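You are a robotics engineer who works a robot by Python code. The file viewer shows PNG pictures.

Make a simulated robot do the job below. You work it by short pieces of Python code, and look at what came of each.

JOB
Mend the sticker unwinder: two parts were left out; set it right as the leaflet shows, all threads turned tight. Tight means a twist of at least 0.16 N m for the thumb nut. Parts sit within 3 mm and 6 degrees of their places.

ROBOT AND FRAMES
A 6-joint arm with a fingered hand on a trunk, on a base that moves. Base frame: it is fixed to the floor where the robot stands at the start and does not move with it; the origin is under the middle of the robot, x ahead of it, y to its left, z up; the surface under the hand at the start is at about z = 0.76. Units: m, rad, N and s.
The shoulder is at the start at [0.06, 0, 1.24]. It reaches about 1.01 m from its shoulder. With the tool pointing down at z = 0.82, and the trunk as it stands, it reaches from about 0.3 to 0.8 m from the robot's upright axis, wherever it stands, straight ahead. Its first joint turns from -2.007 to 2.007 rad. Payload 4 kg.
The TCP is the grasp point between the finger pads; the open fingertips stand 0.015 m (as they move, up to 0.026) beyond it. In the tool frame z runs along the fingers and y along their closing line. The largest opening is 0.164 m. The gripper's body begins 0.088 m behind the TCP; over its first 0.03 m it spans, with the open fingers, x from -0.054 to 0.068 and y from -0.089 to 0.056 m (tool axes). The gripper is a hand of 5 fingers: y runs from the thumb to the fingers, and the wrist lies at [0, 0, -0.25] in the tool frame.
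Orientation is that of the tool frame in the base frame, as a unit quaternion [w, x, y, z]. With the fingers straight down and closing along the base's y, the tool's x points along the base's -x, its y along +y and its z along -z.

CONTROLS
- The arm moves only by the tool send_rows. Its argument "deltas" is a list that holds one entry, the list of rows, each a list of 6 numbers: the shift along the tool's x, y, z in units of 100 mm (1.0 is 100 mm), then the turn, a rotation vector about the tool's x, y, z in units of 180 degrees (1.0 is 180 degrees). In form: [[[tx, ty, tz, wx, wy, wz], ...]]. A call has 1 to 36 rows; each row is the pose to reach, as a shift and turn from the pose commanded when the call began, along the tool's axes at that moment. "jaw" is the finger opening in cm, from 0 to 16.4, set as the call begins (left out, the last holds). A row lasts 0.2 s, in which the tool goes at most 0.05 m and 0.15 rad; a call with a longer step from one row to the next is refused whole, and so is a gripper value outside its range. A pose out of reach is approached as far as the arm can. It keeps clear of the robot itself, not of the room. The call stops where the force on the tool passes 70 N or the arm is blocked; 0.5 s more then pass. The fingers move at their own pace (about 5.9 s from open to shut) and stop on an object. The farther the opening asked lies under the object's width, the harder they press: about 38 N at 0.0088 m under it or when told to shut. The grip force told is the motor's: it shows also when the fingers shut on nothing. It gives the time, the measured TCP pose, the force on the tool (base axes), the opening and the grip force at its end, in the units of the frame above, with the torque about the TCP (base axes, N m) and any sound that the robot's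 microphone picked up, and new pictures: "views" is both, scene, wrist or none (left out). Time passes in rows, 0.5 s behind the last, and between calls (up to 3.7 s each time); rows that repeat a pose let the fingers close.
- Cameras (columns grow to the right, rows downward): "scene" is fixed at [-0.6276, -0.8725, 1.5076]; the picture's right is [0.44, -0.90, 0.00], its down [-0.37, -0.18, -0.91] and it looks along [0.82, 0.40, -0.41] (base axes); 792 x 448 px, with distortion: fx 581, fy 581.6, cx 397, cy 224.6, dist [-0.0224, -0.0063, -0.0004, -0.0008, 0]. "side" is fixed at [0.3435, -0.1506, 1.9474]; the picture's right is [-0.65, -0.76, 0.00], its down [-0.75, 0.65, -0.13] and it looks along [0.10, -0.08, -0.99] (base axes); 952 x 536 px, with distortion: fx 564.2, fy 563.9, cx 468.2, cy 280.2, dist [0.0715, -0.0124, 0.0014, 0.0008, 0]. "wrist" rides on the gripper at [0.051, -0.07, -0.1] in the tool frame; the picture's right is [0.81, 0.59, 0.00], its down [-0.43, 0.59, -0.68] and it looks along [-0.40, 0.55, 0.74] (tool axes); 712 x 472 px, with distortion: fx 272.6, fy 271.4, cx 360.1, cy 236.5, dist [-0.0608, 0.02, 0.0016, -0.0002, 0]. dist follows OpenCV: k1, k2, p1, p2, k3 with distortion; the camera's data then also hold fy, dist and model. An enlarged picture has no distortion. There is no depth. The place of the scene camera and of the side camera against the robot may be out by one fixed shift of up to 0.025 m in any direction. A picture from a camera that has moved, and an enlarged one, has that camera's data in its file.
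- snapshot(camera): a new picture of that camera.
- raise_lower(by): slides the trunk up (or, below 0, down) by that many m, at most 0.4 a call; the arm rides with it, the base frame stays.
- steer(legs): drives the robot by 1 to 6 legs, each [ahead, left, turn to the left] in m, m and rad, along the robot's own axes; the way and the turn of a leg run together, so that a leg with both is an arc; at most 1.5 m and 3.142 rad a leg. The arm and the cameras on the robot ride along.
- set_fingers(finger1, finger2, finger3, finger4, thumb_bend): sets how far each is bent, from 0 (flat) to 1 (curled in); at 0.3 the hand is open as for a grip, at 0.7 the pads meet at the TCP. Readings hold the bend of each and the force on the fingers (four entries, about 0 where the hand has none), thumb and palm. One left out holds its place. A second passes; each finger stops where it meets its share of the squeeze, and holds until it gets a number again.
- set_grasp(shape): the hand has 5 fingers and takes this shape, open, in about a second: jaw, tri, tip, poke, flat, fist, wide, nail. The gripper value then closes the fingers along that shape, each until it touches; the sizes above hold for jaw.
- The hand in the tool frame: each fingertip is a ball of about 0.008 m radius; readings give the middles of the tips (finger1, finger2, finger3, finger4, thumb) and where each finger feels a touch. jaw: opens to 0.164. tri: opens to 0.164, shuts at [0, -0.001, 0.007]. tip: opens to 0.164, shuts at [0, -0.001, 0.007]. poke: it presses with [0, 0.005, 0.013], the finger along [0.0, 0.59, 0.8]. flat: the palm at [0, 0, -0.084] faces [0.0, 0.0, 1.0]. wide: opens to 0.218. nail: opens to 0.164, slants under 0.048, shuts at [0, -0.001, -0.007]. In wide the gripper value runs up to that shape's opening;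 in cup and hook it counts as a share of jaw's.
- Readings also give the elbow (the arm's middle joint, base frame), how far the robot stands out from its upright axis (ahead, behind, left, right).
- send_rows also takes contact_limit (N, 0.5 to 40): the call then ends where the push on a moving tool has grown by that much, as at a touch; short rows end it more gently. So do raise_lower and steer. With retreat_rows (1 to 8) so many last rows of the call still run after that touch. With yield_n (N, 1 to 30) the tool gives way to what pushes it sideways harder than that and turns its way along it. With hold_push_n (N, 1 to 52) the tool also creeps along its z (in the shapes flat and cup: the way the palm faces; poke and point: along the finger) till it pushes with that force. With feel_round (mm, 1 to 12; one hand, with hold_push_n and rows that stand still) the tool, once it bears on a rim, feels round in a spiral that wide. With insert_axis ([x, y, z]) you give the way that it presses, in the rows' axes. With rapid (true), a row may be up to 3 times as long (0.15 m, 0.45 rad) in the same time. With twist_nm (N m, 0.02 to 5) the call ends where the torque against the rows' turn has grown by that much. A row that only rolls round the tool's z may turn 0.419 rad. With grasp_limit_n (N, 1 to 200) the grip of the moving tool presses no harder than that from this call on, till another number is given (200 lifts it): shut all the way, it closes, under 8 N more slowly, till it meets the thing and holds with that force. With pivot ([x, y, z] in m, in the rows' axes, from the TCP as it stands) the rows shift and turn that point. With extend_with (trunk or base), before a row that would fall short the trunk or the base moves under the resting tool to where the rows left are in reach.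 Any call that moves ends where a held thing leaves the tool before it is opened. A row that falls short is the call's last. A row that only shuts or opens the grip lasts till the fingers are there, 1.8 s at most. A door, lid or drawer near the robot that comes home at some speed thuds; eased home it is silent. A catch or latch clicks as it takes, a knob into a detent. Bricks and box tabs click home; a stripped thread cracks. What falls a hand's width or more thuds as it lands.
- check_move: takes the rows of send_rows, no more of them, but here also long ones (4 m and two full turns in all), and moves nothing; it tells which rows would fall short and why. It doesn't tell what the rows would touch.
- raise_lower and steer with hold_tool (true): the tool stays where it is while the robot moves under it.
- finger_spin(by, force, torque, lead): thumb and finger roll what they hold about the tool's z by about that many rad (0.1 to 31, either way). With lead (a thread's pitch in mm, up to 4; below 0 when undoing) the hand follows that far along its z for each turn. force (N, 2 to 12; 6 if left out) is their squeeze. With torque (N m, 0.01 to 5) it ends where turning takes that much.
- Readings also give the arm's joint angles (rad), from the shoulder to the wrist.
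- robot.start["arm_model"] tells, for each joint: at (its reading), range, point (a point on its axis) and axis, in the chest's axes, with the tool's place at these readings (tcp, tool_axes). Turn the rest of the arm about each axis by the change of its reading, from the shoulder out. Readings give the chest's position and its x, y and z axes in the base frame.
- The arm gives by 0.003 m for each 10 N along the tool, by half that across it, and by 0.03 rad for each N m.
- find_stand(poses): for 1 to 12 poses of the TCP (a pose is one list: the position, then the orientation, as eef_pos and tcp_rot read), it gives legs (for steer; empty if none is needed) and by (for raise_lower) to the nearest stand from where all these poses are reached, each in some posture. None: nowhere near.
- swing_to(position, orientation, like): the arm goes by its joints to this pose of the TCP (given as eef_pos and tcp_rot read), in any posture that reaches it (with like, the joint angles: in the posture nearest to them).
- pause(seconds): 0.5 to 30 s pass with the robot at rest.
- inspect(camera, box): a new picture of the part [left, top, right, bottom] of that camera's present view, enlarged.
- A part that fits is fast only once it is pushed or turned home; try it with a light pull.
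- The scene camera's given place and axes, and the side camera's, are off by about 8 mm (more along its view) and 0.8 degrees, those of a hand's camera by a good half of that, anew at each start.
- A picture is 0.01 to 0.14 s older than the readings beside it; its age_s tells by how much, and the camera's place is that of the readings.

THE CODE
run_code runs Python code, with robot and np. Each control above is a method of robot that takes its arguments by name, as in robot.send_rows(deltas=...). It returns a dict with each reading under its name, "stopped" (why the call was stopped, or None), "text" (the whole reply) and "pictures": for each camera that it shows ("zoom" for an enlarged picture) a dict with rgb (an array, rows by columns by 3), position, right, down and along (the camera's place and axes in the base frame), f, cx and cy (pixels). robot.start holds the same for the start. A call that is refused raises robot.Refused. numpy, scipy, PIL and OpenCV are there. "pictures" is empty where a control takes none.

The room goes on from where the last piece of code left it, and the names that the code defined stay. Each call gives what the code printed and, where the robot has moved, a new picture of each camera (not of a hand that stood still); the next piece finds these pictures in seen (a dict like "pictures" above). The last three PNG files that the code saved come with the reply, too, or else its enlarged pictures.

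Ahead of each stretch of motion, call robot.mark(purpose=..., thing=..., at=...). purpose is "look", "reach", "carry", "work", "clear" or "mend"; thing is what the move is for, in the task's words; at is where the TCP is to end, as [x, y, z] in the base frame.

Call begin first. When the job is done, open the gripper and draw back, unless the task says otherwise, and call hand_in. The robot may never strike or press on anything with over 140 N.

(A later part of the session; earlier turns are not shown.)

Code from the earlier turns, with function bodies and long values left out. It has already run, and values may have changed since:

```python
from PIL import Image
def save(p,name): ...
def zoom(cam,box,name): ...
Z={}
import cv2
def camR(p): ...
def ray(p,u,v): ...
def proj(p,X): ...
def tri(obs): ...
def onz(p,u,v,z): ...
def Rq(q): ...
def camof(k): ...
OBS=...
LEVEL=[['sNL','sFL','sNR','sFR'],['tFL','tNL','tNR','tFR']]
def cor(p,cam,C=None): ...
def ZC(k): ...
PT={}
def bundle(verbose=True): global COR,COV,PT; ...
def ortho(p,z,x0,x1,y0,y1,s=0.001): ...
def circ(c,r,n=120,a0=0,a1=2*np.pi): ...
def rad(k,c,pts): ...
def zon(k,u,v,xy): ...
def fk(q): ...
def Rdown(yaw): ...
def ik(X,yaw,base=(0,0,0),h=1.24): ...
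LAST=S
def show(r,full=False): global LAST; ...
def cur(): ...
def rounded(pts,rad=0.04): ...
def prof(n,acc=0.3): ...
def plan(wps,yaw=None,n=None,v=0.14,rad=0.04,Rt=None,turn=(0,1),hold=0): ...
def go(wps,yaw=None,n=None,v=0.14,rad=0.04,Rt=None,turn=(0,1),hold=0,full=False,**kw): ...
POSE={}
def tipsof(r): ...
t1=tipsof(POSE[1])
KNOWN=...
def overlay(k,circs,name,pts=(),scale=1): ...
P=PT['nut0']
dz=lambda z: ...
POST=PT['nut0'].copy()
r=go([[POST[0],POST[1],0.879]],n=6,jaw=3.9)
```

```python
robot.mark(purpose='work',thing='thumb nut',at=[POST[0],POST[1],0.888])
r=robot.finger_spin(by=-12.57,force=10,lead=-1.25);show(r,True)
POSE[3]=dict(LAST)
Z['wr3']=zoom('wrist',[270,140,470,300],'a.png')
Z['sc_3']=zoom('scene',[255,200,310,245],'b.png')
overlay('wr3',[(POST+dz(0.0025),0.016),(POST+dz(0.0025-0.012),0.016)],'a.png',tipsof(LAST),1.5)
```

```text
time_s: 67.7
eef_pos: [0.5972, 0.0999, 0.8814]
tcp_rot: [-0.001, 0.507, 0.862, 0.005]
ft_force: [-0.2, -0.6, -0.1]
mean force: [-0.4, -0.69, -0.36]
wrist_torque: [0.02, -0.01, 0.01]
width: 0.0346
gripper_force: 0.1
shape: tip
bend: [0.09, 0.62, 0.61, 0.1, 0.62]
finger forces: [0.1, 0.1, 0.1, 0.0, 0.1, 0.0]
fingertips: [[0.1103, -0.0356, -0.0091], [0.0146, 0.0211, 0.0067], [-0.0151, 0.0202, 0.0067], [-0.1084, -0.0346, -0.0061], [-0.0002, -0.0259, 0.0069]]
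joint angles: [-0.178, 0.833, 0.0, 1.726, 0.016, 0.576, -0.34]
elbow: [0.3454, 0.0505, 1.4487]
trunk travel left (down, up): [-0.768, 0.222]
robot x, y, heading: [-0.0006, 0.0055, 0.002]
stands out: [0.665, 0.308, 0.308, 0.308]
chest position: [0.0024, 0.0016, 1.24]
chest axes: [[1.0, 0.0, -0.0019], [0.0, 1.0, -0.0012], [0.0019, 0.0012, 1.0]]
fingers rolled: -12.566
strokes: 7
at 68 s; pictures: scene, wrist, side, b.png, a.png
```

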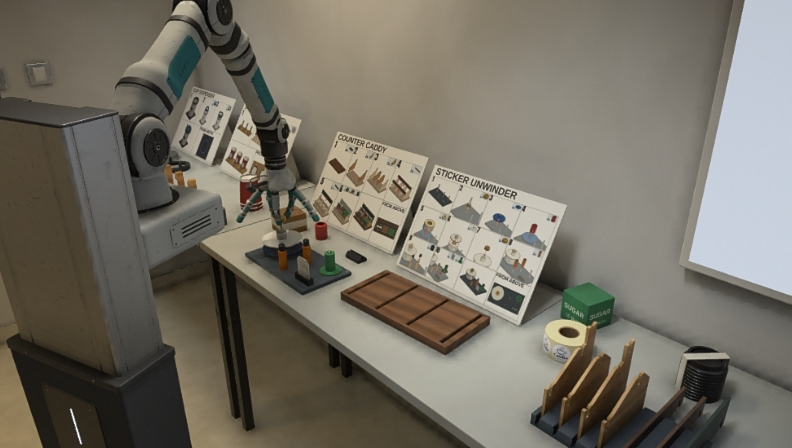

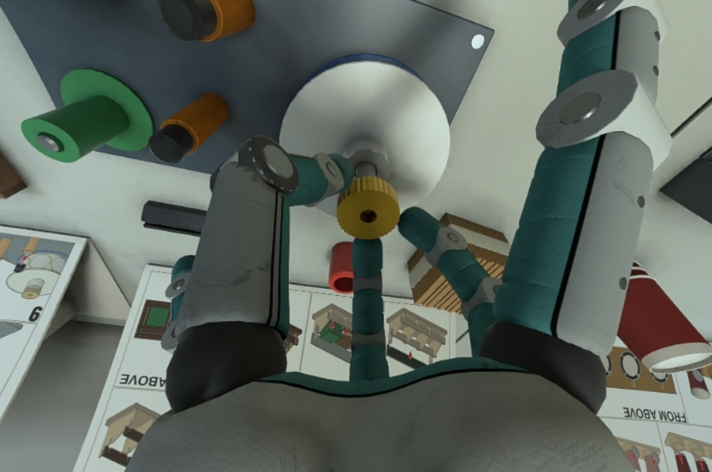

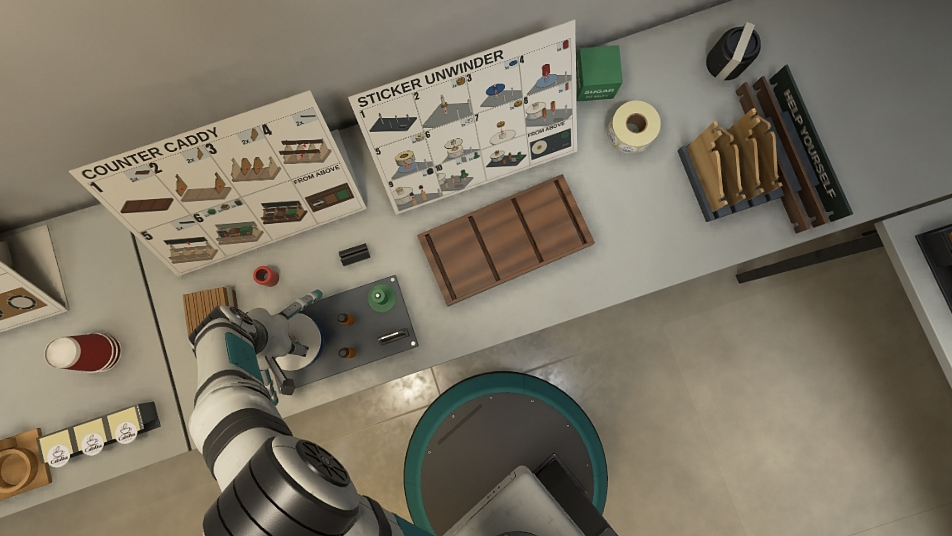

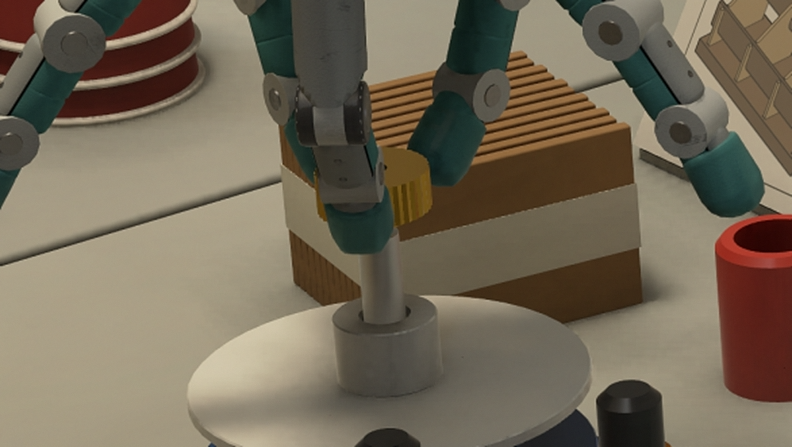

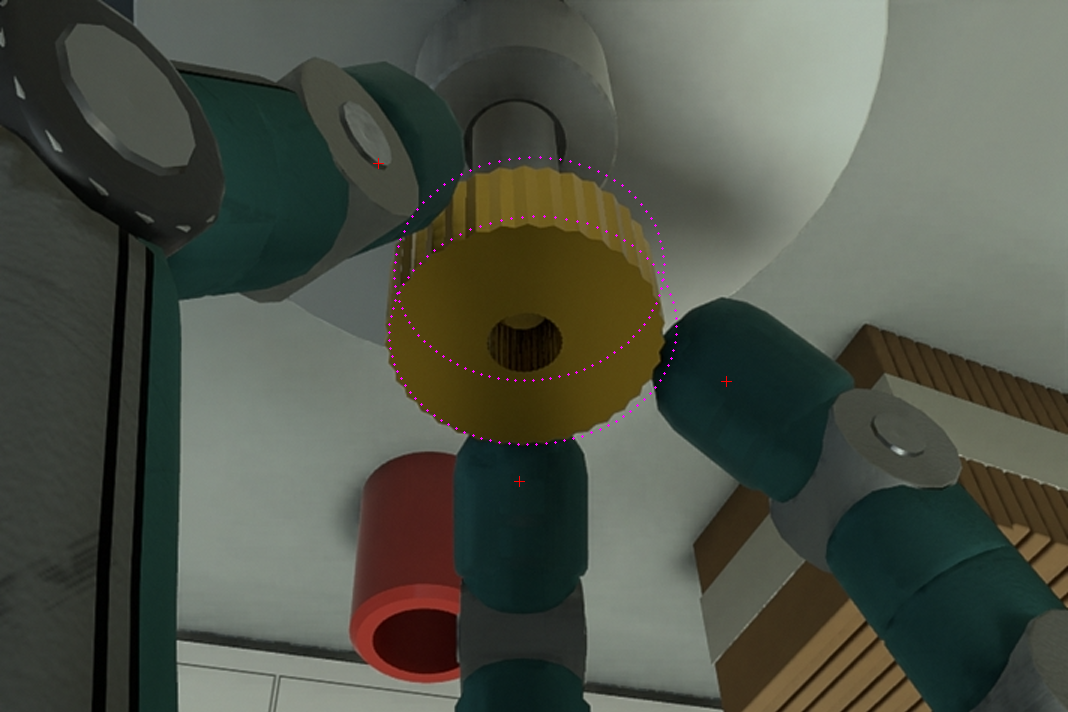

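```python
r=robot.finger_spin(by=-31,force=7,lead=-1.25);show(r,True)
POSE[4]=dict(LAST)
Z['wr4']=zoom('wrist',[270,140,470,300],'a.png')
Z['sc_4']=zoom('scene',[255,200,310,245],'b.png')
```

```text
time_s: 122.8
eef_pos: [0.5957, 0.101, 0.8867]
tcp_rot: [0.002, -0.569, 0.823, 0.002]
ft_force: [1.5, -1.1, -0.6]
wrist_torque: [0.0, -0.01, -0.01]
width: 0.0285
gripper_force: 6.9
shape: tip
bend: [0.26, 0.64, 0.64, 0.26, 0.63]
finger forces: [0.0, 3.7, 2.7, 0.1, 6.7, 0.1]
fingertips: [[0.0902, -0.0289, 0.0051], [0.0131, 0.0167, 0.006], [-0.0133, 0.0167, 0.0057], [-0.0898, -0.0288, 0.0049], [0.0002, -0.0211, 0.0061]]
touch: [-, [0.0104, 0.0114, 0.0061], [-0.0094, 0.0119, 0.0063], -, [0.0001, -0.0163, 0.006]]
joint angles: [-0.182, 0.819, 0.0, 1.73, 0.01, 0.59, -2.606]
elbow: [0.3388, 0.0503, 1.4499]
trunk travel left (down, up): [-0.768, 0.222]
robot x, y, heading: [-0.0006, 0.0055, 0.002]
stands out: [0.668, 0.308, 0.308, 0.308]
chest position: [0.0026, 0.0015, 1.24]
chest axes: [[1.0, 0.0, -0.002], [0.0, 1.0, -0.0011], [0.002, 0.0011, 1.0]]
fingers rolled: -14.835
strokes: 6
stopped: it has come off its thread and is still held
at 123 s; pictures: scene, wrist, side, a.png, b.png
```

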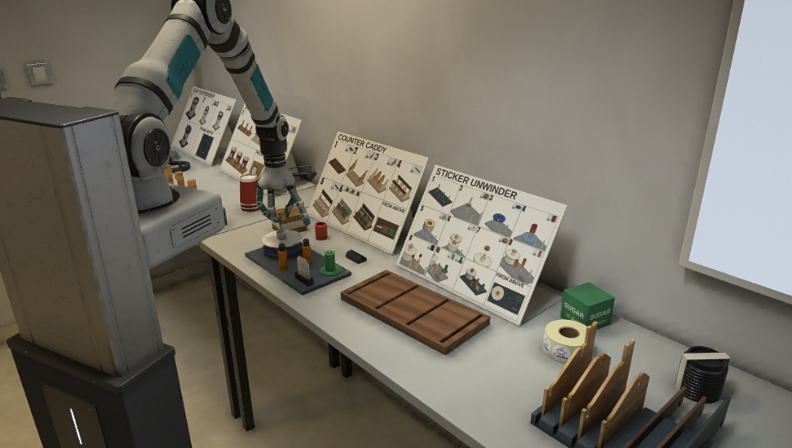

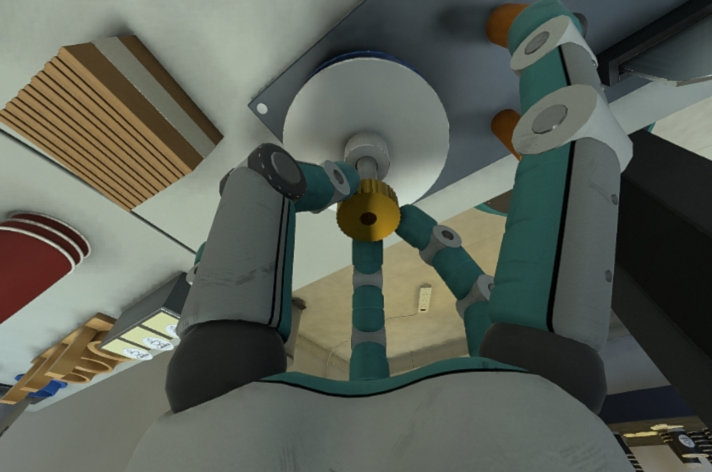

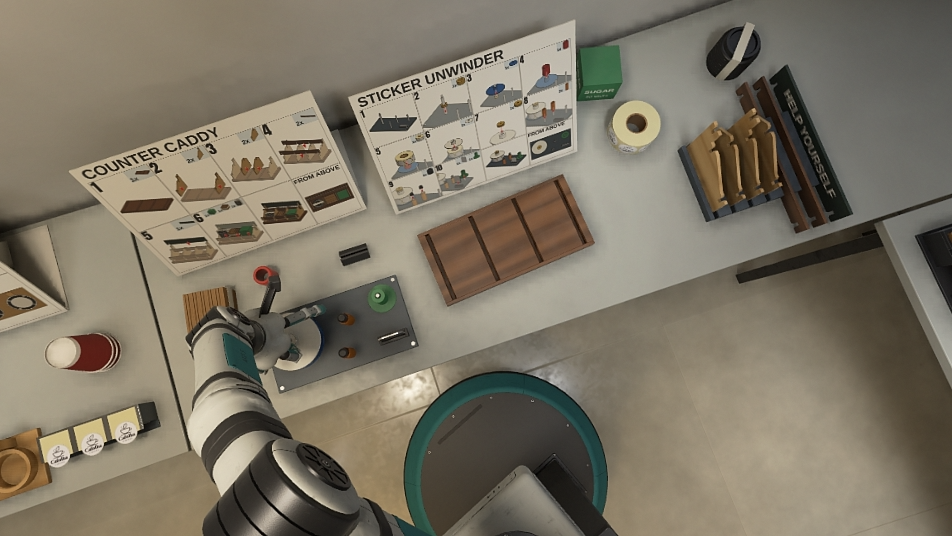

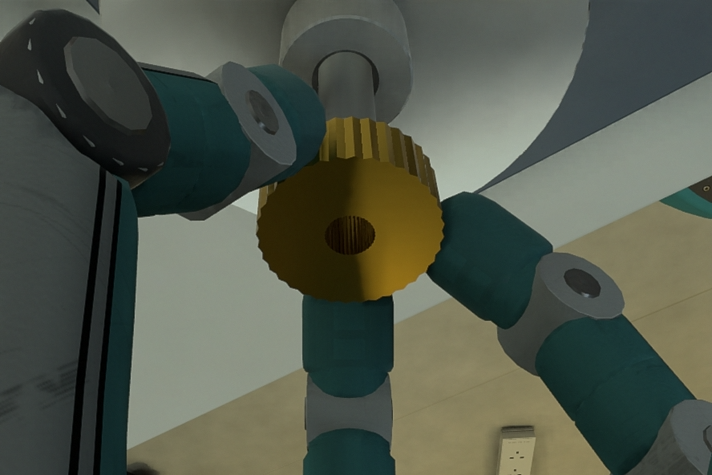

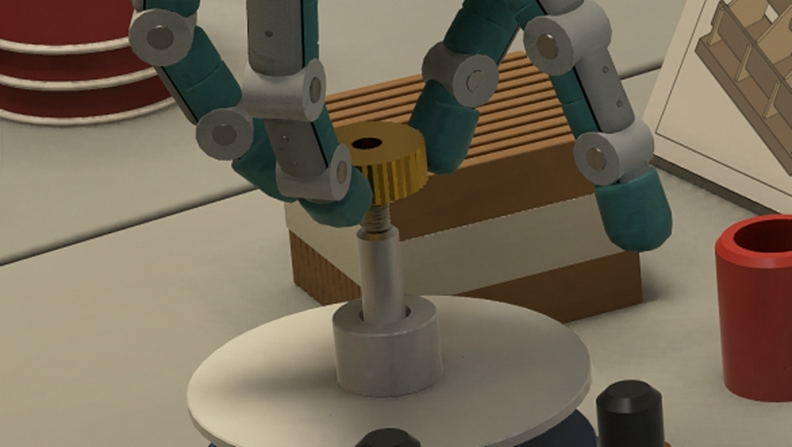

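```python
Z['wr4b']=zoom('wrist',[235,40,475,230],'a.png')
Z['si_4']=zoom('side',[130,250,430,420],'b.png')
Z['sc_4b']=zoom('scene',[266,208,296,234],'c.png')
```

```text
at 123 s; pictures: a.png, b.png, c.png
```

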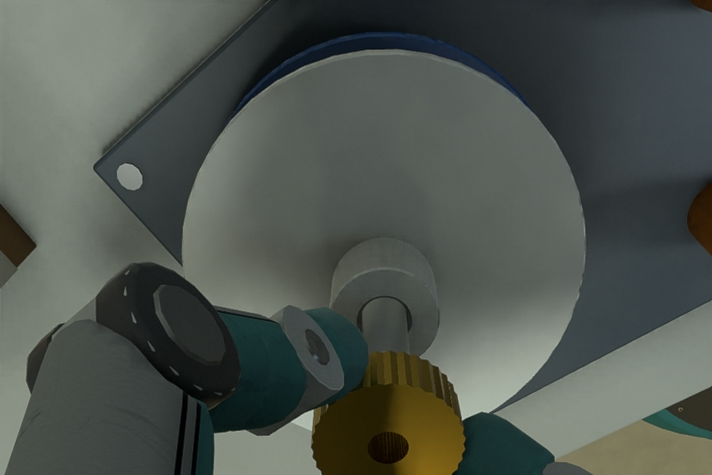

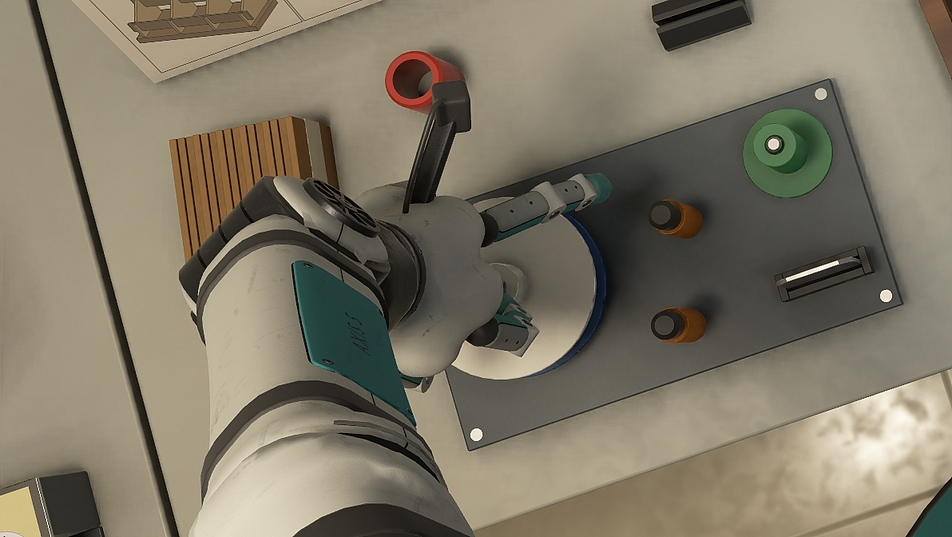

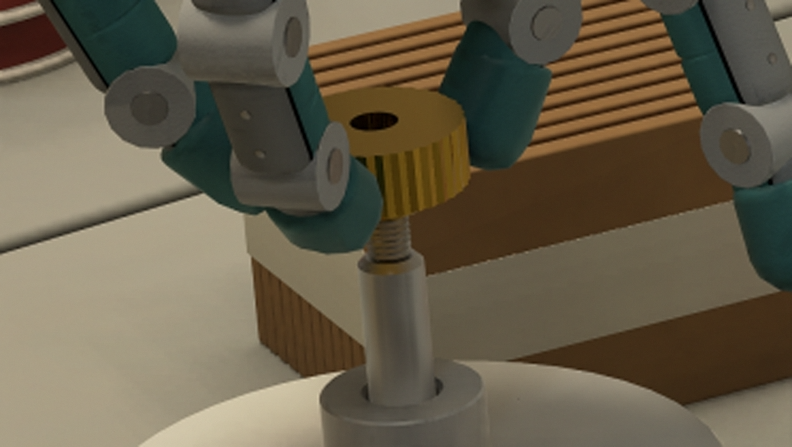

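```python
Z['si_left']=zoom('side',[20,230,330,470],'a.png')
Z['sc_left']=zoom('scene',[195,170,345,260],'b.png')
Z['si_right']=zoom('side',[540,10,830,240],'c.png')
```

```text
at 123 s; pictures: a.png, b.png, c.png
```

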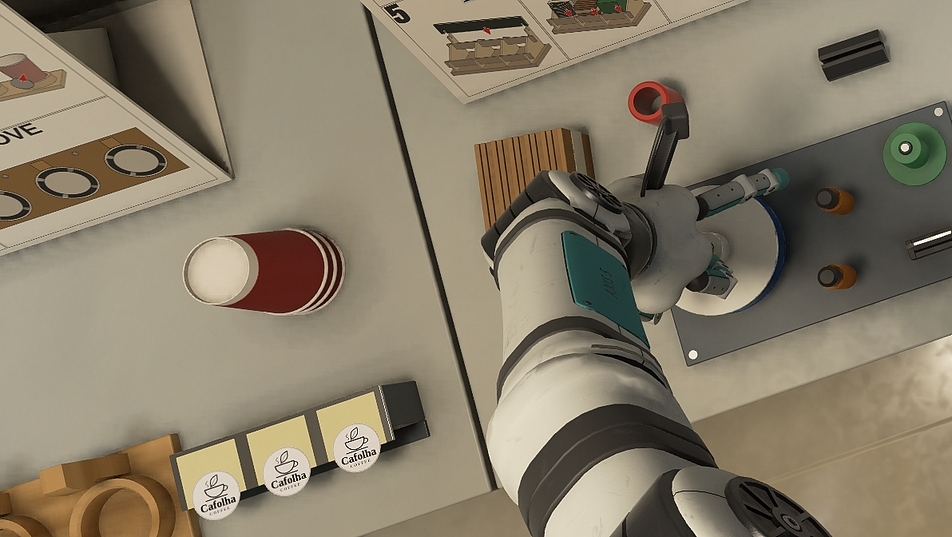

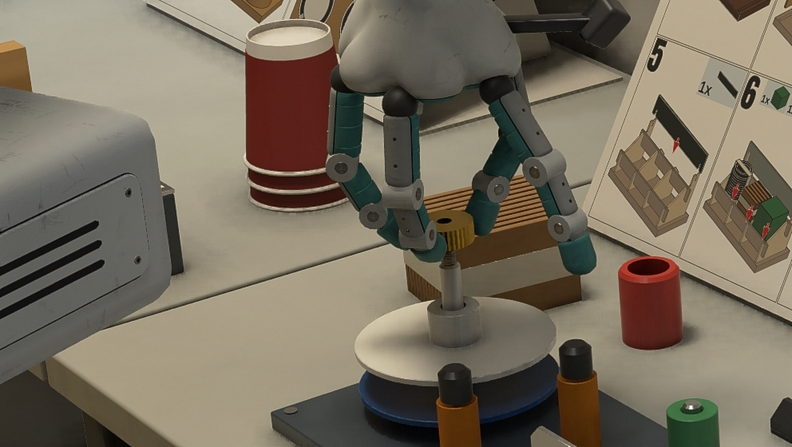

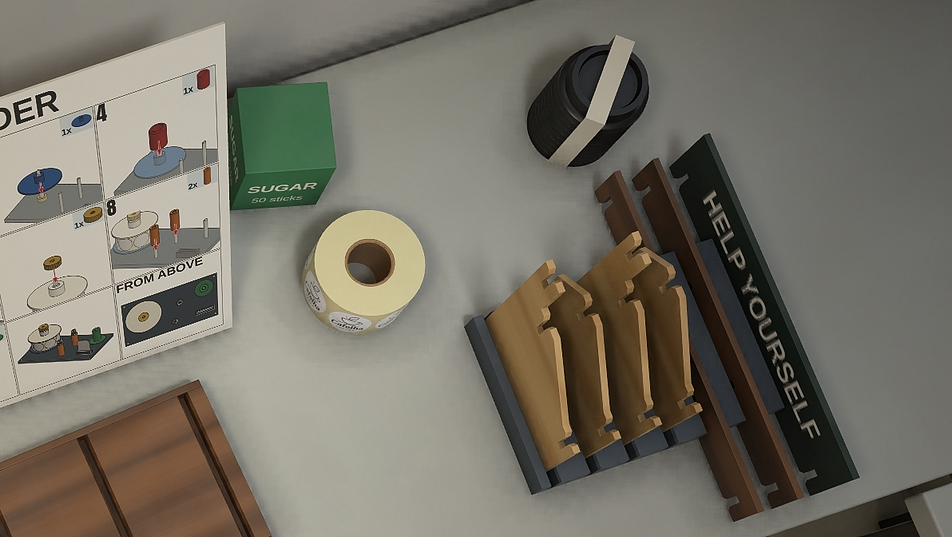

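```python
Z['sc_right']=zoom('scene',[480,270,700,440],'a.png')
Z['sc_leaf']=zoom('scene',[295,120,580,335],'b.png')
Z['si_leaf']=zoom('side',[60,10,600,290],'c.png')
```

```text
at 123 s; pictures: a.png, b.png, c.png
```

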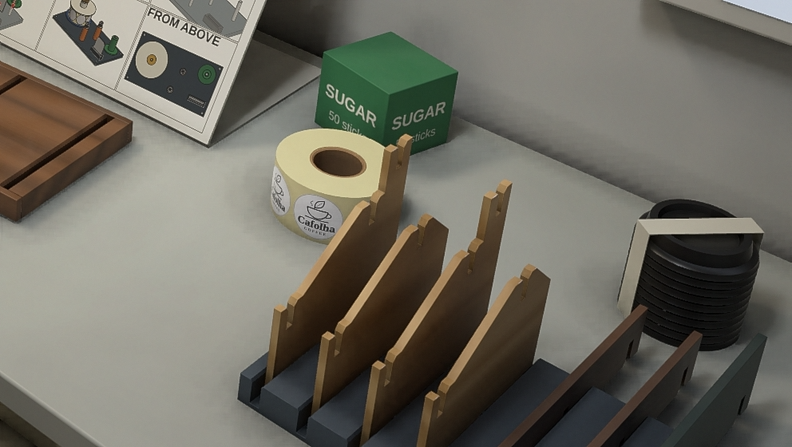

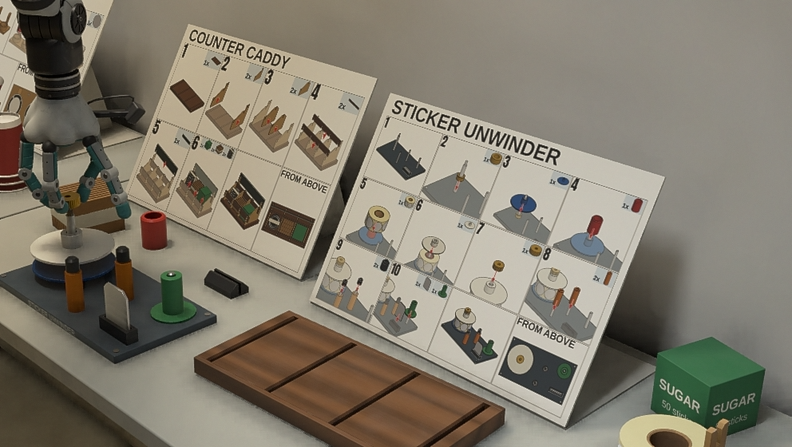

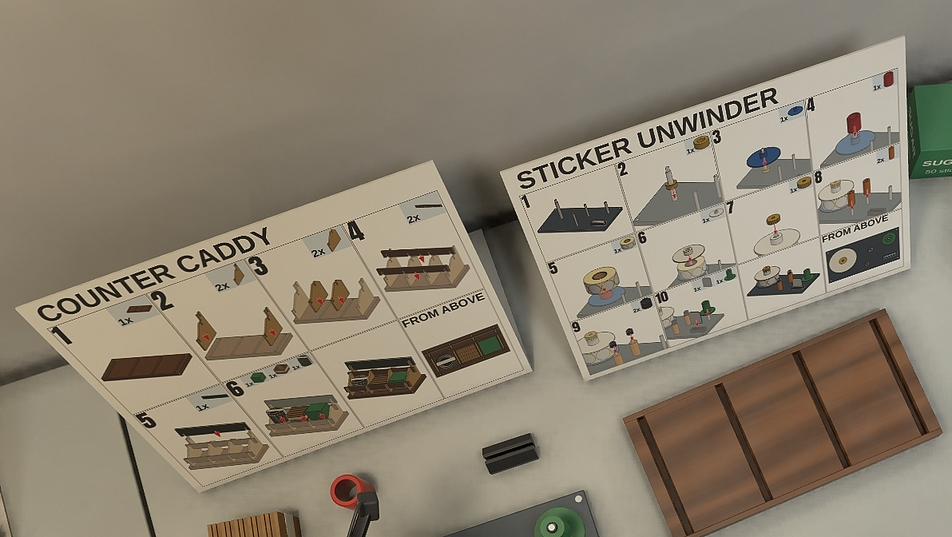

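```python
OBS.update({
'L1TL':[('sc_leaf',186,24),('si_leaf',15,308)],'L1TR':[('sc_leaf',376,78),('si_leaf',432,160)],
'L1BR':[('sc_leaf',301,280),('si_leaf',529,370)],'L1BL':[('sc_left',585,222),('si_leaf',200,491)],
'L2TL':[('sc_leaf',390,93),('si_leaf',500,171)],'L2TR':[('sc_leaf',664,178),('si_leaf',905,36)],
'L2BR':[('sc_leaf',563,426),('si_leaf',910,268)],'L2BL':[('sc_leaf',310,301),('si_leaf',586,380)],
'sugN':[('sc_right',389,93),('si_right',337,167)],'sugL':[('sc_right',323,53),('si_right',241,173)],
'sugR':[('sc_right',459,71),('si_right',327,82)],'sugF':[('sc_right',391,32),('si_right',236,88)],
'peak':[('sc_right',405,138),('si_right',551,266)],'low':[('sc_right',279,308),('si_right',572,451)],
})
OBS['sFL']+=[('wr4b',130,177)]
OBS['nut0']+=[('wr2',345,224.5)]
OBS['hub0']=[('sc_2',385,316),('wr4b',385,320.5),('wr4',346,77),('wr1d',352,163),('wr2',341.5,99)]
OBS.pop('hub0')
LEVEL=LEVEL[:2]+[['L1TL','L1TR','L2TL','L2TR'],['L1BL','L1BR','L2BL','L2BR']]
bundle()
ZT=0.760
blk=[onz(ZC('sc_unw'),u,v,ZT) for u,v in [(563,188),(302,175)]]
print('block bottom',blk, 'top',tri([(ZC('sc_unw'),553,57),(ZC('si_unw'),60,121)]))
zb=tri([(ZC('sc_unw'),553,57),(ZC('si_unw'),60,121)])[0][2]
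BLK=np.array([onz(ZC('si_unw'),60,121,zb),onz(ZC('si_unw'),83,291,zb),onz(ZC('sc_unw'),289,45,zb),onz(ZC('si_left'),474,143,zb)]);print(BLK)
print('rack',[onz(ZC('si_left'),u,v,ZT) for u,v in [(430,437),(415,380)]],'seam',[onz(ZC('si_left'),u,v,ZT) for u,v in [(496,487),(367,10)]],'cup',onz(ZC('si_left'),298,272,ZT),'edge',onz(ZC('si_left'),900,352,ZT))
```

```text
cost 64.34804808448432 {'scene': array([0.0093, 0.014 , 0.0118, 0.0056, 0.0016, 0.0035]), 'side': array([-0.0005,  0.0083,  0.0032,  0.0067,  0.0024,  0.0012]), 'wrist': array([-0.0037,  0.0036, -0.0006,  0.0044, -0.0005,  0.0015])} wrist sd [0.0005 0.0006 0.0007 0.0018 0.0022 0.0024]
nut0 [0.5958 0.101  0.8764] [0.0005 0.0004 0.0008]
sNL [0.5425 0.1823 0.7726] [0.0004 0.0005 0.0009]
sFL [0.6728 0.1293 0.7726] [0.0004 0.0005 0.0009]
sNR [ 0.4377 -0.0764  0.7726] [0.0008 0.0008 0.0009]
sFR [ 0.5682 -0.1295  0.7725] [0.0008 0.0008 0.0009]
gpin [ 0.5523 -0.0872  0.8312] [0.0006 0.0007 0.0008]
red0 [0.7409 0.0633 0.8082] [0.0008 0.0006 0.001 ]
roll0 [ 0.4819 -0.7326  0.807 ] [0.0023 0.0023 0.0012]
tFL [ 0.6053 -0.2295  0.7829] [0.0011 0.001  0.001 ]
tNL [ 0.4495 -0.1807  0.783 ] [0.0009 0.001  0.001 ]
tNR [ 0.3494 -0.502   0.783 ] [0.0017 0.0019 0.001 ]
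tFR [ 0.5045 -0.5511  0.7828] [0.0018 0.0018 0.001 ]
cap1 [0.5074 0.0338 0.8466] [0.0005 0.0005 0.0008]
cap2 [ 0.5613 -0.0073  0.8466] [0.0005 0.0005 0.0008]
L1TL [1.0053 0.1551 1.023 ] [0.0015 0.0013 0.0009]
L1TR [ 0.8656 -0.2356  1.0229] [0.0015 0.0013 0.0009]
L1BR [ 0.728  -0.185   0.7635] [0.0011 0.001  0.0011]
L1BL [0.8683 0.2007 0.7641] [0.0012 0.001  0.0011]
L2TL [ 0.8141 -0.2781  1.0228] [0.0015 0.0013 0.0009]
L2TR [ 0.6638 -0.6676  1.0227] [0.0024 0.0021 0.0009]
L2BR [ 0.5249 -0.6137  0.7643] [0.002  0.002  0.0011]
L2BL [ 0.6738 -0.2271  0.764 ] [0.0011 0.001  0.0011]
sugN [ 0.5622 -0.7568  0.835 ] [0.0024 0.0023 0.0013]
sugL [ 0.6149 -0.6911  0.8299] [0.0023 0.0022 0.0013]
sugR [ 0.6276 -0.8057  0.834 ] [0.0026 0.0024 0.0013]
sugF [ 0.6769 -0.7406  0.8323] [0.0025 0.0023 0.0014]
peak [ 0.3703 -0.7886  0.9125] [0.0025 0.0026 0.0011]
low [ 0.2408 -0.7342  0.8361] [0.0024 0.0026 0.0011]
  res ('L1TL', 'sc_leaf', array([1.243 , 0.2042]))
  res ('L1TL', 'si_leaf', array([-0.4317,  1.1671]))
  res ('L1BR', 'sc_leaf', array([-1.0064, -1.5626]))
  res ('L1BR', 'si_leaf', array([ 1.0361, -0.6364]))
  res ('L1BL', 'sc_left', array([-1.6603,  0.584 ]))
  res ('L1BL', 'si_leaf', array([ 0.237 , -1.7087]))
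  res ('L2BR', 'si_leaf', array([-0.9288,  0.5854]))
  res ('known', 'sc_tips', array([1.6037, 0.2049]))
  res ('known', 'sc_tips', array([-1.4005,  0.3196]))
  res ('known', 'si_tips2', array([-0.2195, -1.2821]))
  res ('known', 'si_tips2', array([-0.9936,  0.0947]))
  res ('known', 'wr1', array([-1.065,  0.523]))
  res ('known', 'wr1', array([-1.3017,  1.2925]))
  res ('known', 'sc_1', array([0.8317, 2.202 ]))
block bottom [array([0.7704, 0.1355, 0.76  ]), array([0.7333, 0.2444, 0.76  ])] top (array([0.7675, 0.1337, 0.822 ]), [0.0001, 0.0001])
[[0.7676 0.1336 0.822 ]
 [0.6891 0.1786 0.822 ]
 [0.7303 0.2421 0.822 ]
 [0.807  0.201  0.822 ]]
rack [array([0.6427, 0.4121, 0.76  ]), array([0.6927, 0.3921, 0.76  ])] seam [array([0.5682, 0.3933, 0.76  ]), array([1.0011, 0.2204, 0.76  ])] cup [0.8423 0.4155 0.76  ] edge [0.4224 0.0397 0.76  ]
at 123 s; pictures: none, as the robot has not moved
```

```python
from scipy.spatial import cKDTree
for n in ['L1BL','L1BR','L1TL']: pass
def prism(poly,z0,z1,s=0.004):
    poly=np.array(poly)[:,:2];pts=[]
    for a,b in zip(poly,np.roll(poly,-1,0)):
        for t in np.linspace(0,1,int(np.linalg.norm(b-a)/s)+2):
            for z in np.linspace(z0,z1,int((z1-z0)/s)+2): pts.append([*(a+(b-a)*t),z])
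    c=(poly*1000).astype(np.float32)
    for x in np.arange(poly[:,0].min(),poly[:,0].max(),s):
        for y in np.arange(poly[:,1].min(),poly[:,1].max(),s):
            if cv2.pointPolygonTest(c,(x*1000,y*1000),False)>0: pts.append([x,y,z1])
    return np.array(pts)
def cyl(c,r,z0,z1): return prism(circ([c[0],c[1],0],r,25)[:-1],z0,z1)
def quad(a,b,c,d,n=90):
    t=np.linspace(0,1,n)[:,None,None];u=np.linspace(0,1,n)[None,:,None]
    return ((a*(1-t)+b*t)*(1-u)+(d*(1-t)+c*t)*u).reshape(-1,3)
ea=(PT['sNL']-PT['sNR']);ea/=np.linalg.norm(ea);ed=np.array([ea[1],-ea[0],0])
plate=[PT['sNL']+0.0095*(ea-ed),PT['sFL']+0.0095*(ea+ed),PT['sFR']+0.0095*(-ea+ed),PT['sNR']+0.0095*(-ea-ed)]
pk,lw=PT['peak'],PT['low'];e1=(pk-lw)*[1,1,0];e1/=np.linalg.norm(e1);e2=np.array([e1[1],-e1[0],0])
OB={'plate':prism(plate,0.76,0.772),'blue':cyl(POST,0.0575,0.782,0.786),'post':cyl(POST,0.012,0.78,0.873),
'cap1':cyl(PT['cap1'],0.012,0.77,0.847),'cap2':cyl(PT['cap2'],0.012,0.77,0.847),'green':cyl(PT['gpin'],0.014,0.77,0.832),
'block':prism(BLK,0.76,0.823),'L1':quad(PT['L1TL'],PT['L1TR'],PT['L1BR'],PT['L1BL']),'L2':quad(PT['L2TL'],PT['L2TR'],PT['L2BR'],PT['L2BL']),
'rack':prism([[0.6427,0.4121],[0.6927,0.3921],[0.6927+0.08,0.3921+0.2],[0.6427+0.06,0.4121+0.2]],0.76,0.83),'cup':cyl([0.842,0.4155],0.042,0.76,0.89),
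'red':cyl(PT['red0'],0.019,0.76,0.809),'holder':cyl([0.663,-0.10],0.035,0.76,0.785),
'sugar':prism([PT[k] for k in('sugN','sugL','sugF','sugR')],0.76,0.836),
'wood':np.r_[prism([pk+0.01*e1-0.003*e2,pk-0.015*e1-0.003*e2,pk-0.015*e1+0.12*e2,pk+0.01*e1+0.12*e2],0.76,0.915),prism([pk-0.003*e2,lw-0.003*e2,lw+0.12*e2,pk+0.12*e2],0.76,0.875)],
'tray':prism([PT[k] for k in('tFL','tNL','tNR','tFR')],0.76,0.783)}
TREE={k:cKDTree(v) for k,v in OB.items()}
def handpts(w,five=False):
    out=[]
    def chain(ang,pp):
        d=np.array([np.cos(ang),np.sin(ang)])
        for (r0,z0,s0),(r1,z1,s1) in zip(pp[:-1],pp[1:]):
            for t in np.linspace(0,1,6): out.append([*(d*(r0+(r1-r0)*t)),z0+(z1-z0)*t,s0+(s1-s0)*t])
    def fing(r):
        f=(r-0.02)/0.07
        return [(0.042,-0.088,0.013),(0.058+0.02*f,-0.042-0.006*f,0.014),(0.037+0.051*f,-0.012-0.004*f,0.012),(r,0.007,0.009)]
    for a in (-90,54,126): chain(np.radians(a),fing(w/2+0.008))
    for a in (-18,198):
        if five: chain(np.radians(a),fing(w/2+0.008))
        else:
            chain(np.radians(a),fing(0.092));chain(np.radians(a),[(0.042,-0.088,0.013),(0.08,-0.05,0.013),(0.118,-0.009,0.009)]);chain(np.radians(a),[(0.08,-0.05,0.013),(0.107,0.0,0.009)])
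    out+=[[0,0,-0.125,0.056],[0.056,-0.078,-0.115,0.024],[0,0,-0.19,0.045],[0,0,-0.25,0.06]]
    return np.array(out)
def clear(X,yaw,w,skip=(),extra={},five=False,top=2):
    H=handpts(w,five);W=Rdown(np.radians(yaw)).apply(H[:,:3])+X
    T={**TREE,**{k:cKDTree(v) for k,v in extra.items()}}
    return sorted([(int(1000*np.min(t.query(W)[0]-H[:,3])),k) for k,t in T.items() if k not in skip])[:top]
def AD(a,d,z): 
    X=POST+a*ea+d*ed;X[2]=z;return X
NUTP=AD(0.19,-0.105,0.775);DISCP=AD(0.195,0.0,0.782);print(NUTP,DISCP)
dsc={'disc':np.r_[cyl(DISCP,0.0575,0.76,0.764),cyl(DISCP,0.015,0.76,0.784)]};nt={'nut':cyl(NUTP,0.016,0.76,0.772)}
full={'stack':cyl(POST,0.0575,0.78,0.84)}
for yaw in range(70,-150,-10):
    print(yaw,'nut',clear(NUTP,yaw,0.045,extra=full,top=1),'hub',clear(AD(0,0,0.832),yaw,0.045,('post','blue'),top=1),'disc',clear(DISCP,yaw,0.045,extra={**nt,'roll':cyl(POST,0.05,0.78,0.836)},top=1),'red',clear(PT['red0']+dz(-0.008),yaw,0.05,('red',),top=1),
      'roll',clear(PT['roll0']+dz(-0.012),yaw,0.118,top=1),clear(PT['roll0']+dz(-0.012),yaw,0.118,five=True,top=1),'rollpost',clear(AD(0,0,0.822),yaw,0.115,('post','blue','red'),top=1),clear(AD(0,0,0.822),yaw,0.115,('post','blue','red'),five=True,top=1))
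```

```text
[0.5703 0.3164 0.775 ] [0.6695 0.2816 0.782 ]
70 nut [(-6, 'rack')] hub [(9, 'cap2')] disc [(4, 'block')] red [(11, 'block')] roll [(0, 'sugar')] [(0, 'sugar')] rollpost [(9, 'cap2')] [(25, 'cap2')]
60 nut [(0, 'rack')] hub [(-7, 'cap2')] disc [(-1, 'block')] red [(25, 'block')] roll [(8, 'sugar')] [(8, 'sugar')] rollpost [(-9, 'cap2')] [(19, 'cap2')]
50 nut [(11, 'plate')] hub [(-7, 'cap2')] disc [(-1, 'block')] red [(13, 'L1')] roll [(20, 'sugar')] [(20, 'sugar')] rollpost [(-9, 'cap2')] [(18, 'cap2')]
40 nut [(25, 'rack')] hub [(5, 'cap2')] disc [(0, 'block')] red [(0, 'L1')] roll [(11, 'sugar')] [(29, 'sugar')] rollpost [(5, 'cap2')] [(23, 'cap2')]
30 nut [(42, 'rack')] hub [(0, 'cap1')] disc [(4, 'block')] red [(-7, 'L1')] roll [(-5, 'sugar')] [(19, 'sugar')] rollpost [(0, 'cap1')] [(19, 'cap1')]
20 nut [(52, 'rack')] hub [(-7, 'cap1')] disc [(9, 'block')] red [(-7, 'L1')] roll [(-9, 'sugar')] [(10, 'sugar')] rollpost [(-10, 'cap1')] [(16, 'cap1')]
10 nut [(47, 'rack')] hub [(-3, 'cap1')] disc [(17, 'block')] red [(-9, 'L1')] roll [(-10, 'sugar')] [(2, 'sugar')] rollpost [(-4, 'cap1')] [(18, 'cap1')]
0 nut [(45, 'rack')] hub [(14, 'cap1')] disc [(6, 'block')] red [(-8, 'L1')] roll [(-11, 'sugar')] [(0, 'sugar')] rollpost [(13, 'cap1')] [(25, 'cap1')]
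-10 nut [(46, 'rack')] hub [(30, 'cap1')] disc [(-7, 'block')] red [(-7, 'L1')] roll [(1, 'sugar')] [(6, 'sugar')] rollpost [(20, 'cap2')] [(20, 'cap2')]
-20 nut [(48, 'block')] hub [(35, 'cap2')] disc [(-11, 'block')] red [(-7, 'L1')] roll [(-1, 'wood')] [(-1, 'wood')] rollpost [(18, 'cap2')] [(18, 'cap2')]
-30 nut [(51, 'block')] hub [(37, 'cap2')] disc [(-11, 'block')] red [(-6, 'L1')] roll [(-1, 'wood')] [(-1, 'wood')] rollpost [(22, 'cap2')] [(22, 'cap2')]
-40 nut [(48, 'plate')] hub [(36, 'cap1')] disc [(-12, 'block')] red [(-4, 'L1')] roll [(9, 'wood')] [(9, 'wood')] rollpost [(20, 'cap1')] [(20, 'cap1')]
-50 nut [(33, 'plate')] hub [(33, 'cap1')] disc [(-10, 'block')] red [(3, 'blue')] roll [(11, 'sugar')] [(11, 'sugar')] rollpost [(16, 'cap1')] [(16, 'cap1')]
-60 nut [(21, 'plate')] hub [(33, 'cap2')] disc [(-9, 'block')] red [(8, 'block')] roll [(4, 'sugar')] [(4, 'sugar')] rollpost [(17, 'cap1')] [(17, 'cap1')]
-70 nut [(12, 'plate')] hub [(17, 'cap2')] disc [(5, 'block')] red [(12, 'block')] roll [(0, 'sugar')] [(0, 'sugar')] rollpost [(16, 'cap2')] [(23, 'cap1')]
-80 nut [(7, 'plate')] hub [(-1, 'cap2')] disc [(0, 'block')] red [(2, 'block')] roll [(4, 'sugar')] [(4, 'sugar')] rollpost [(-2, 'cap2')] [(21, 'cap2')]
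-90 nut [(6, 'plate')] hub [(-8, 'cap2')] disc [(-2, 'block')] red [(-7, 'block')] roll [(15, 'sugar')] [(15, 'sugar')] rollpost [(-9, 'cap2')] [(18, 'cap2')]
-100 nut [(21, 'plate')] hub [(-1, 'cap2')] disc [(0, 'block')] red [(-8, 'block')] roll [(27, 'sugar')] [(27, 'sugar')] rollpost [(-1, 'cap2')] [(21, 'cap2')]
-110 nut [(40, 'plate')] hub [(7, 'cap1')] disc [(-7, 'rack')] red [(-10, 'block')] roll [(22, 'sugar')] [(22, 'sugar')] rollpost [(6, 'cap1')] [(22, 'cap1')]
-120 nut [(40, 'rack')] hub [(-7, 'cap1')] disc [(-7, 'rack')] red [(-10, 'block')] roll [(11, 'wood')] [(13, 'sugar')] rollpost [(-8, 'cap1')] [(16, 'cap1')]
-130 nut [(21, 'rack')] hub [(-7, 'cap1')] disc [(10, 'rack')] red [(-11, 'block')] roll [(-5, 'wood')] [(5, 'sugar')] rollpost [(-8, 'cap1')] [(16, 'cap1')]
-140 nut [(1, 'rack')] hub [(7, 'cap1')] disc [(10, 'block')] red [(2, 'block')] roll [(0, 'sugar')] [(0, 'sugar')] rollpost [(6, 'cap1')] [(22, 'cap1')]
at 123 s; pictures: none, as the robot has not moved
```

```python
Xn,e=tri([(ZC('wr4'),350.5,235),(ZC('sc_4b'),373,121)]);p,R=cur();print('nut top',Xn,e,'in tool',R.inv().apply(Xn-p))
NUTP=AD(0.125,-0.095,0.7745);DISCP=AD(0.19,-0.015,0.782);print(NUTP,DISCP)
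print([(y,clear(NUTP,y,0.048,extra=full)) for y in (30,20,10,0,-10)])
robot.mark(purpose='carry',thing='thumb nut',at=list(map(float,NUTP)))
r=go([p+dz(0.035),[NUTP[0],NUTP[1],0.915],NUTP+dz(0.008)],yaw=10,rad=[0.022,0.06],turn=(0.06,0.75))
r=go([NUTP+dz(-0.002)],n=6,contact_limit=2.0)
Z['wr5']=zoom('wrist',[270,140,470,300],'a.png')
Z['sc_5']=zoom('scene',[215,215,275,262],'b.png')
```

```text
nut top [0.5962 0.1015 0.8861] [0.0007, 0.0007] in tool [-0.0007 -0.0003  0.0006]
[0.5551 0.2524 0.7745] [0.6537 0.2826 0.782 ]
[(30, [(23, 'plate'), (27, 'stack')]), (20, [(18, 'plate'), (24, 'stack')]), (10, [(14, 'plate'), (24, 'stack')]), (0, [(11, 'plate'), (27, 'stack')]), (-10, [(9, 'plate'), (26, 'block')])]
t 126.5 stop: None pos [0.555, 0.2518, 0.7853] yaw/tilt deg [ 9.98  0.22 -0.13] F [1.0, 0.3, -1.2] T [0.01, 0.02, -0.02] w 0.0289 gf 38.2 ff [0.0, 21.9, 21.3, 0.1, 36.5, 0.0]
    touch : [None, [0.0097, 0.0131, 0.0068], [-0.0086, 0.0124, 0.0057], None, [-0.0003, -0.0152, 0.0047]]
    joints allow a turn about the tool's z of : [4.189, -1.745]
t 128.2 stop: stopped in row 6: the force on the tool changed by as much as was asked; the commanded pose now lies on the row's line, as far along as the tool got pos [0.5562, 0.2518, 0.7759] yaw/tilt deg [ 9.98  0.22 -0.13] F [0.3, 0.3, 0.6] T [0.01, -0.01, -0.02] w 0.029 gf 37.6 ff [0.1, 22.2, 22.1, 0.1, 36.7, 0.0]
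    touch : [None, [0.0101, 0.0129, 0.0054], [-0.0089, 0.0129, 0.0058], None, [-0.0007, -0.0146, 0.0047]]
    joints allow a turn about the tool's z of : [4.189, -1.745]
    stopped in row 6 : the force on the tool changed by as much as was asked; the commanded pose now lies on the row's line, as far along as the tool got
at 128 s; pictures: scene, wrist, side, a.png, b.png
```

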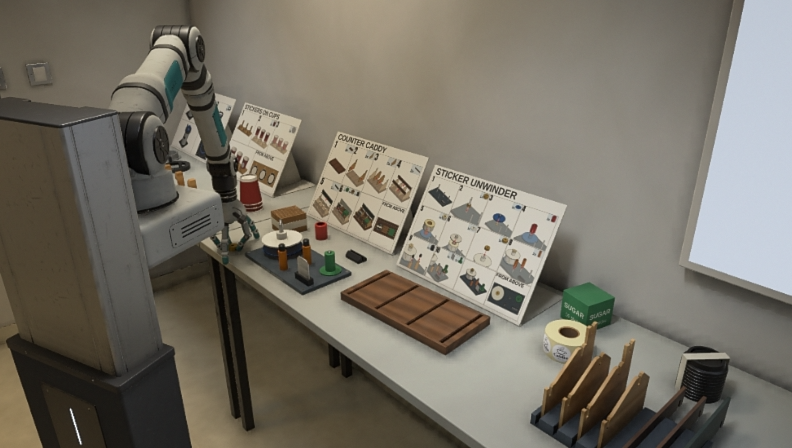

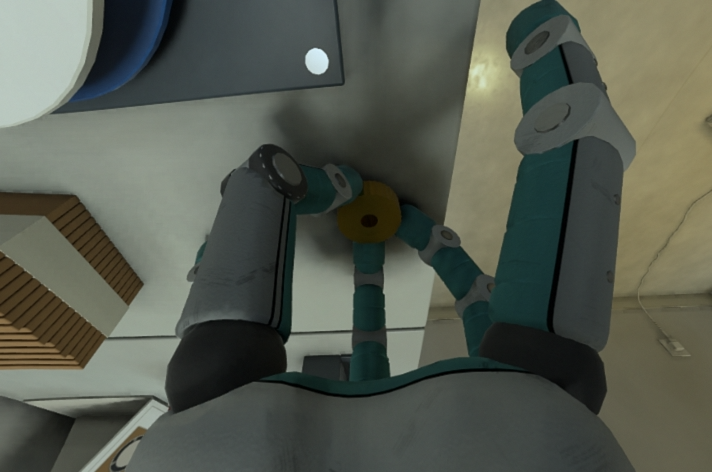

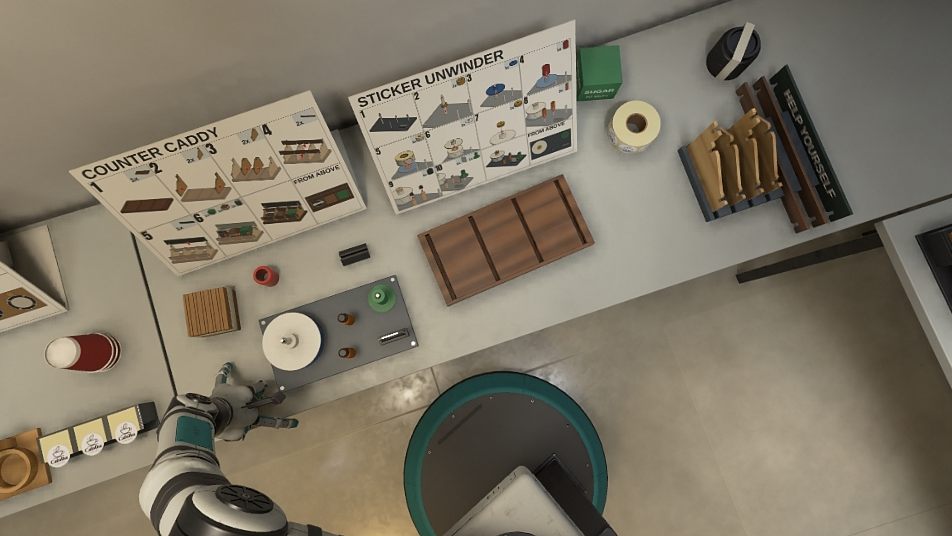

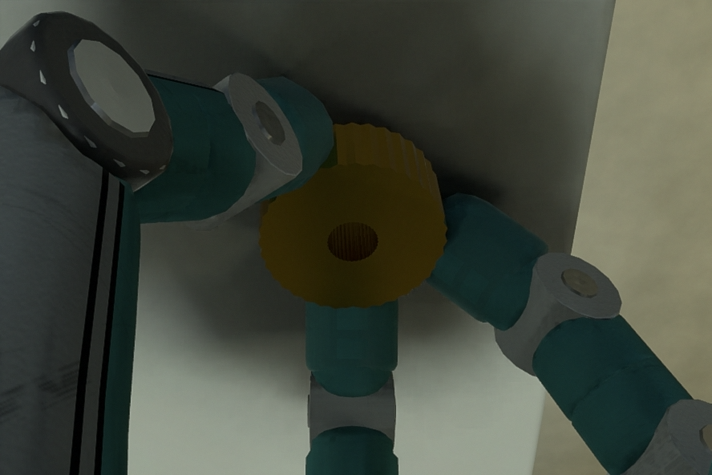

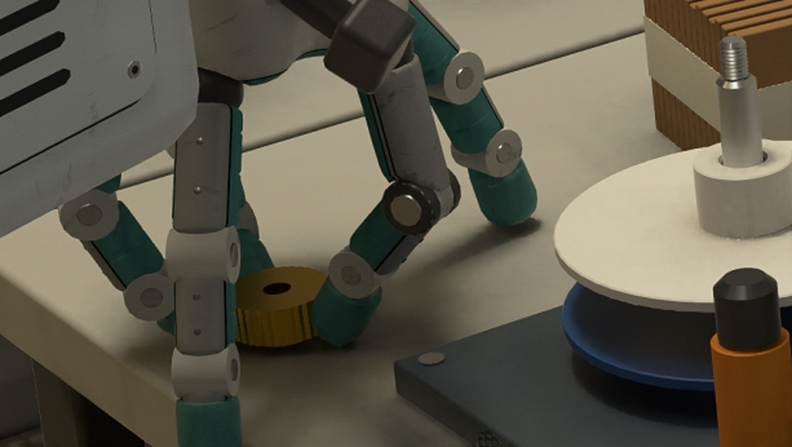

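```python
POSE[5]=dict(LAST)
print(tri([(ZC('wr5'),353,241),(ZC('sc_5'),277,288)]))
Z['si_5']=zoom('side',[240,310,345,375],'a.png')
Z['sc_5b']=zoom('scene',[258,214,308,256],'b.png')
Z['wr5b']=zoom('wrist',[0,0,360,140],'c.png')
```

```text
(array([0.5555, 0.2521, 0.7759]), [0.0009, 0.0009])
at 128 s; pictures: a.png, b.png, c.png
```

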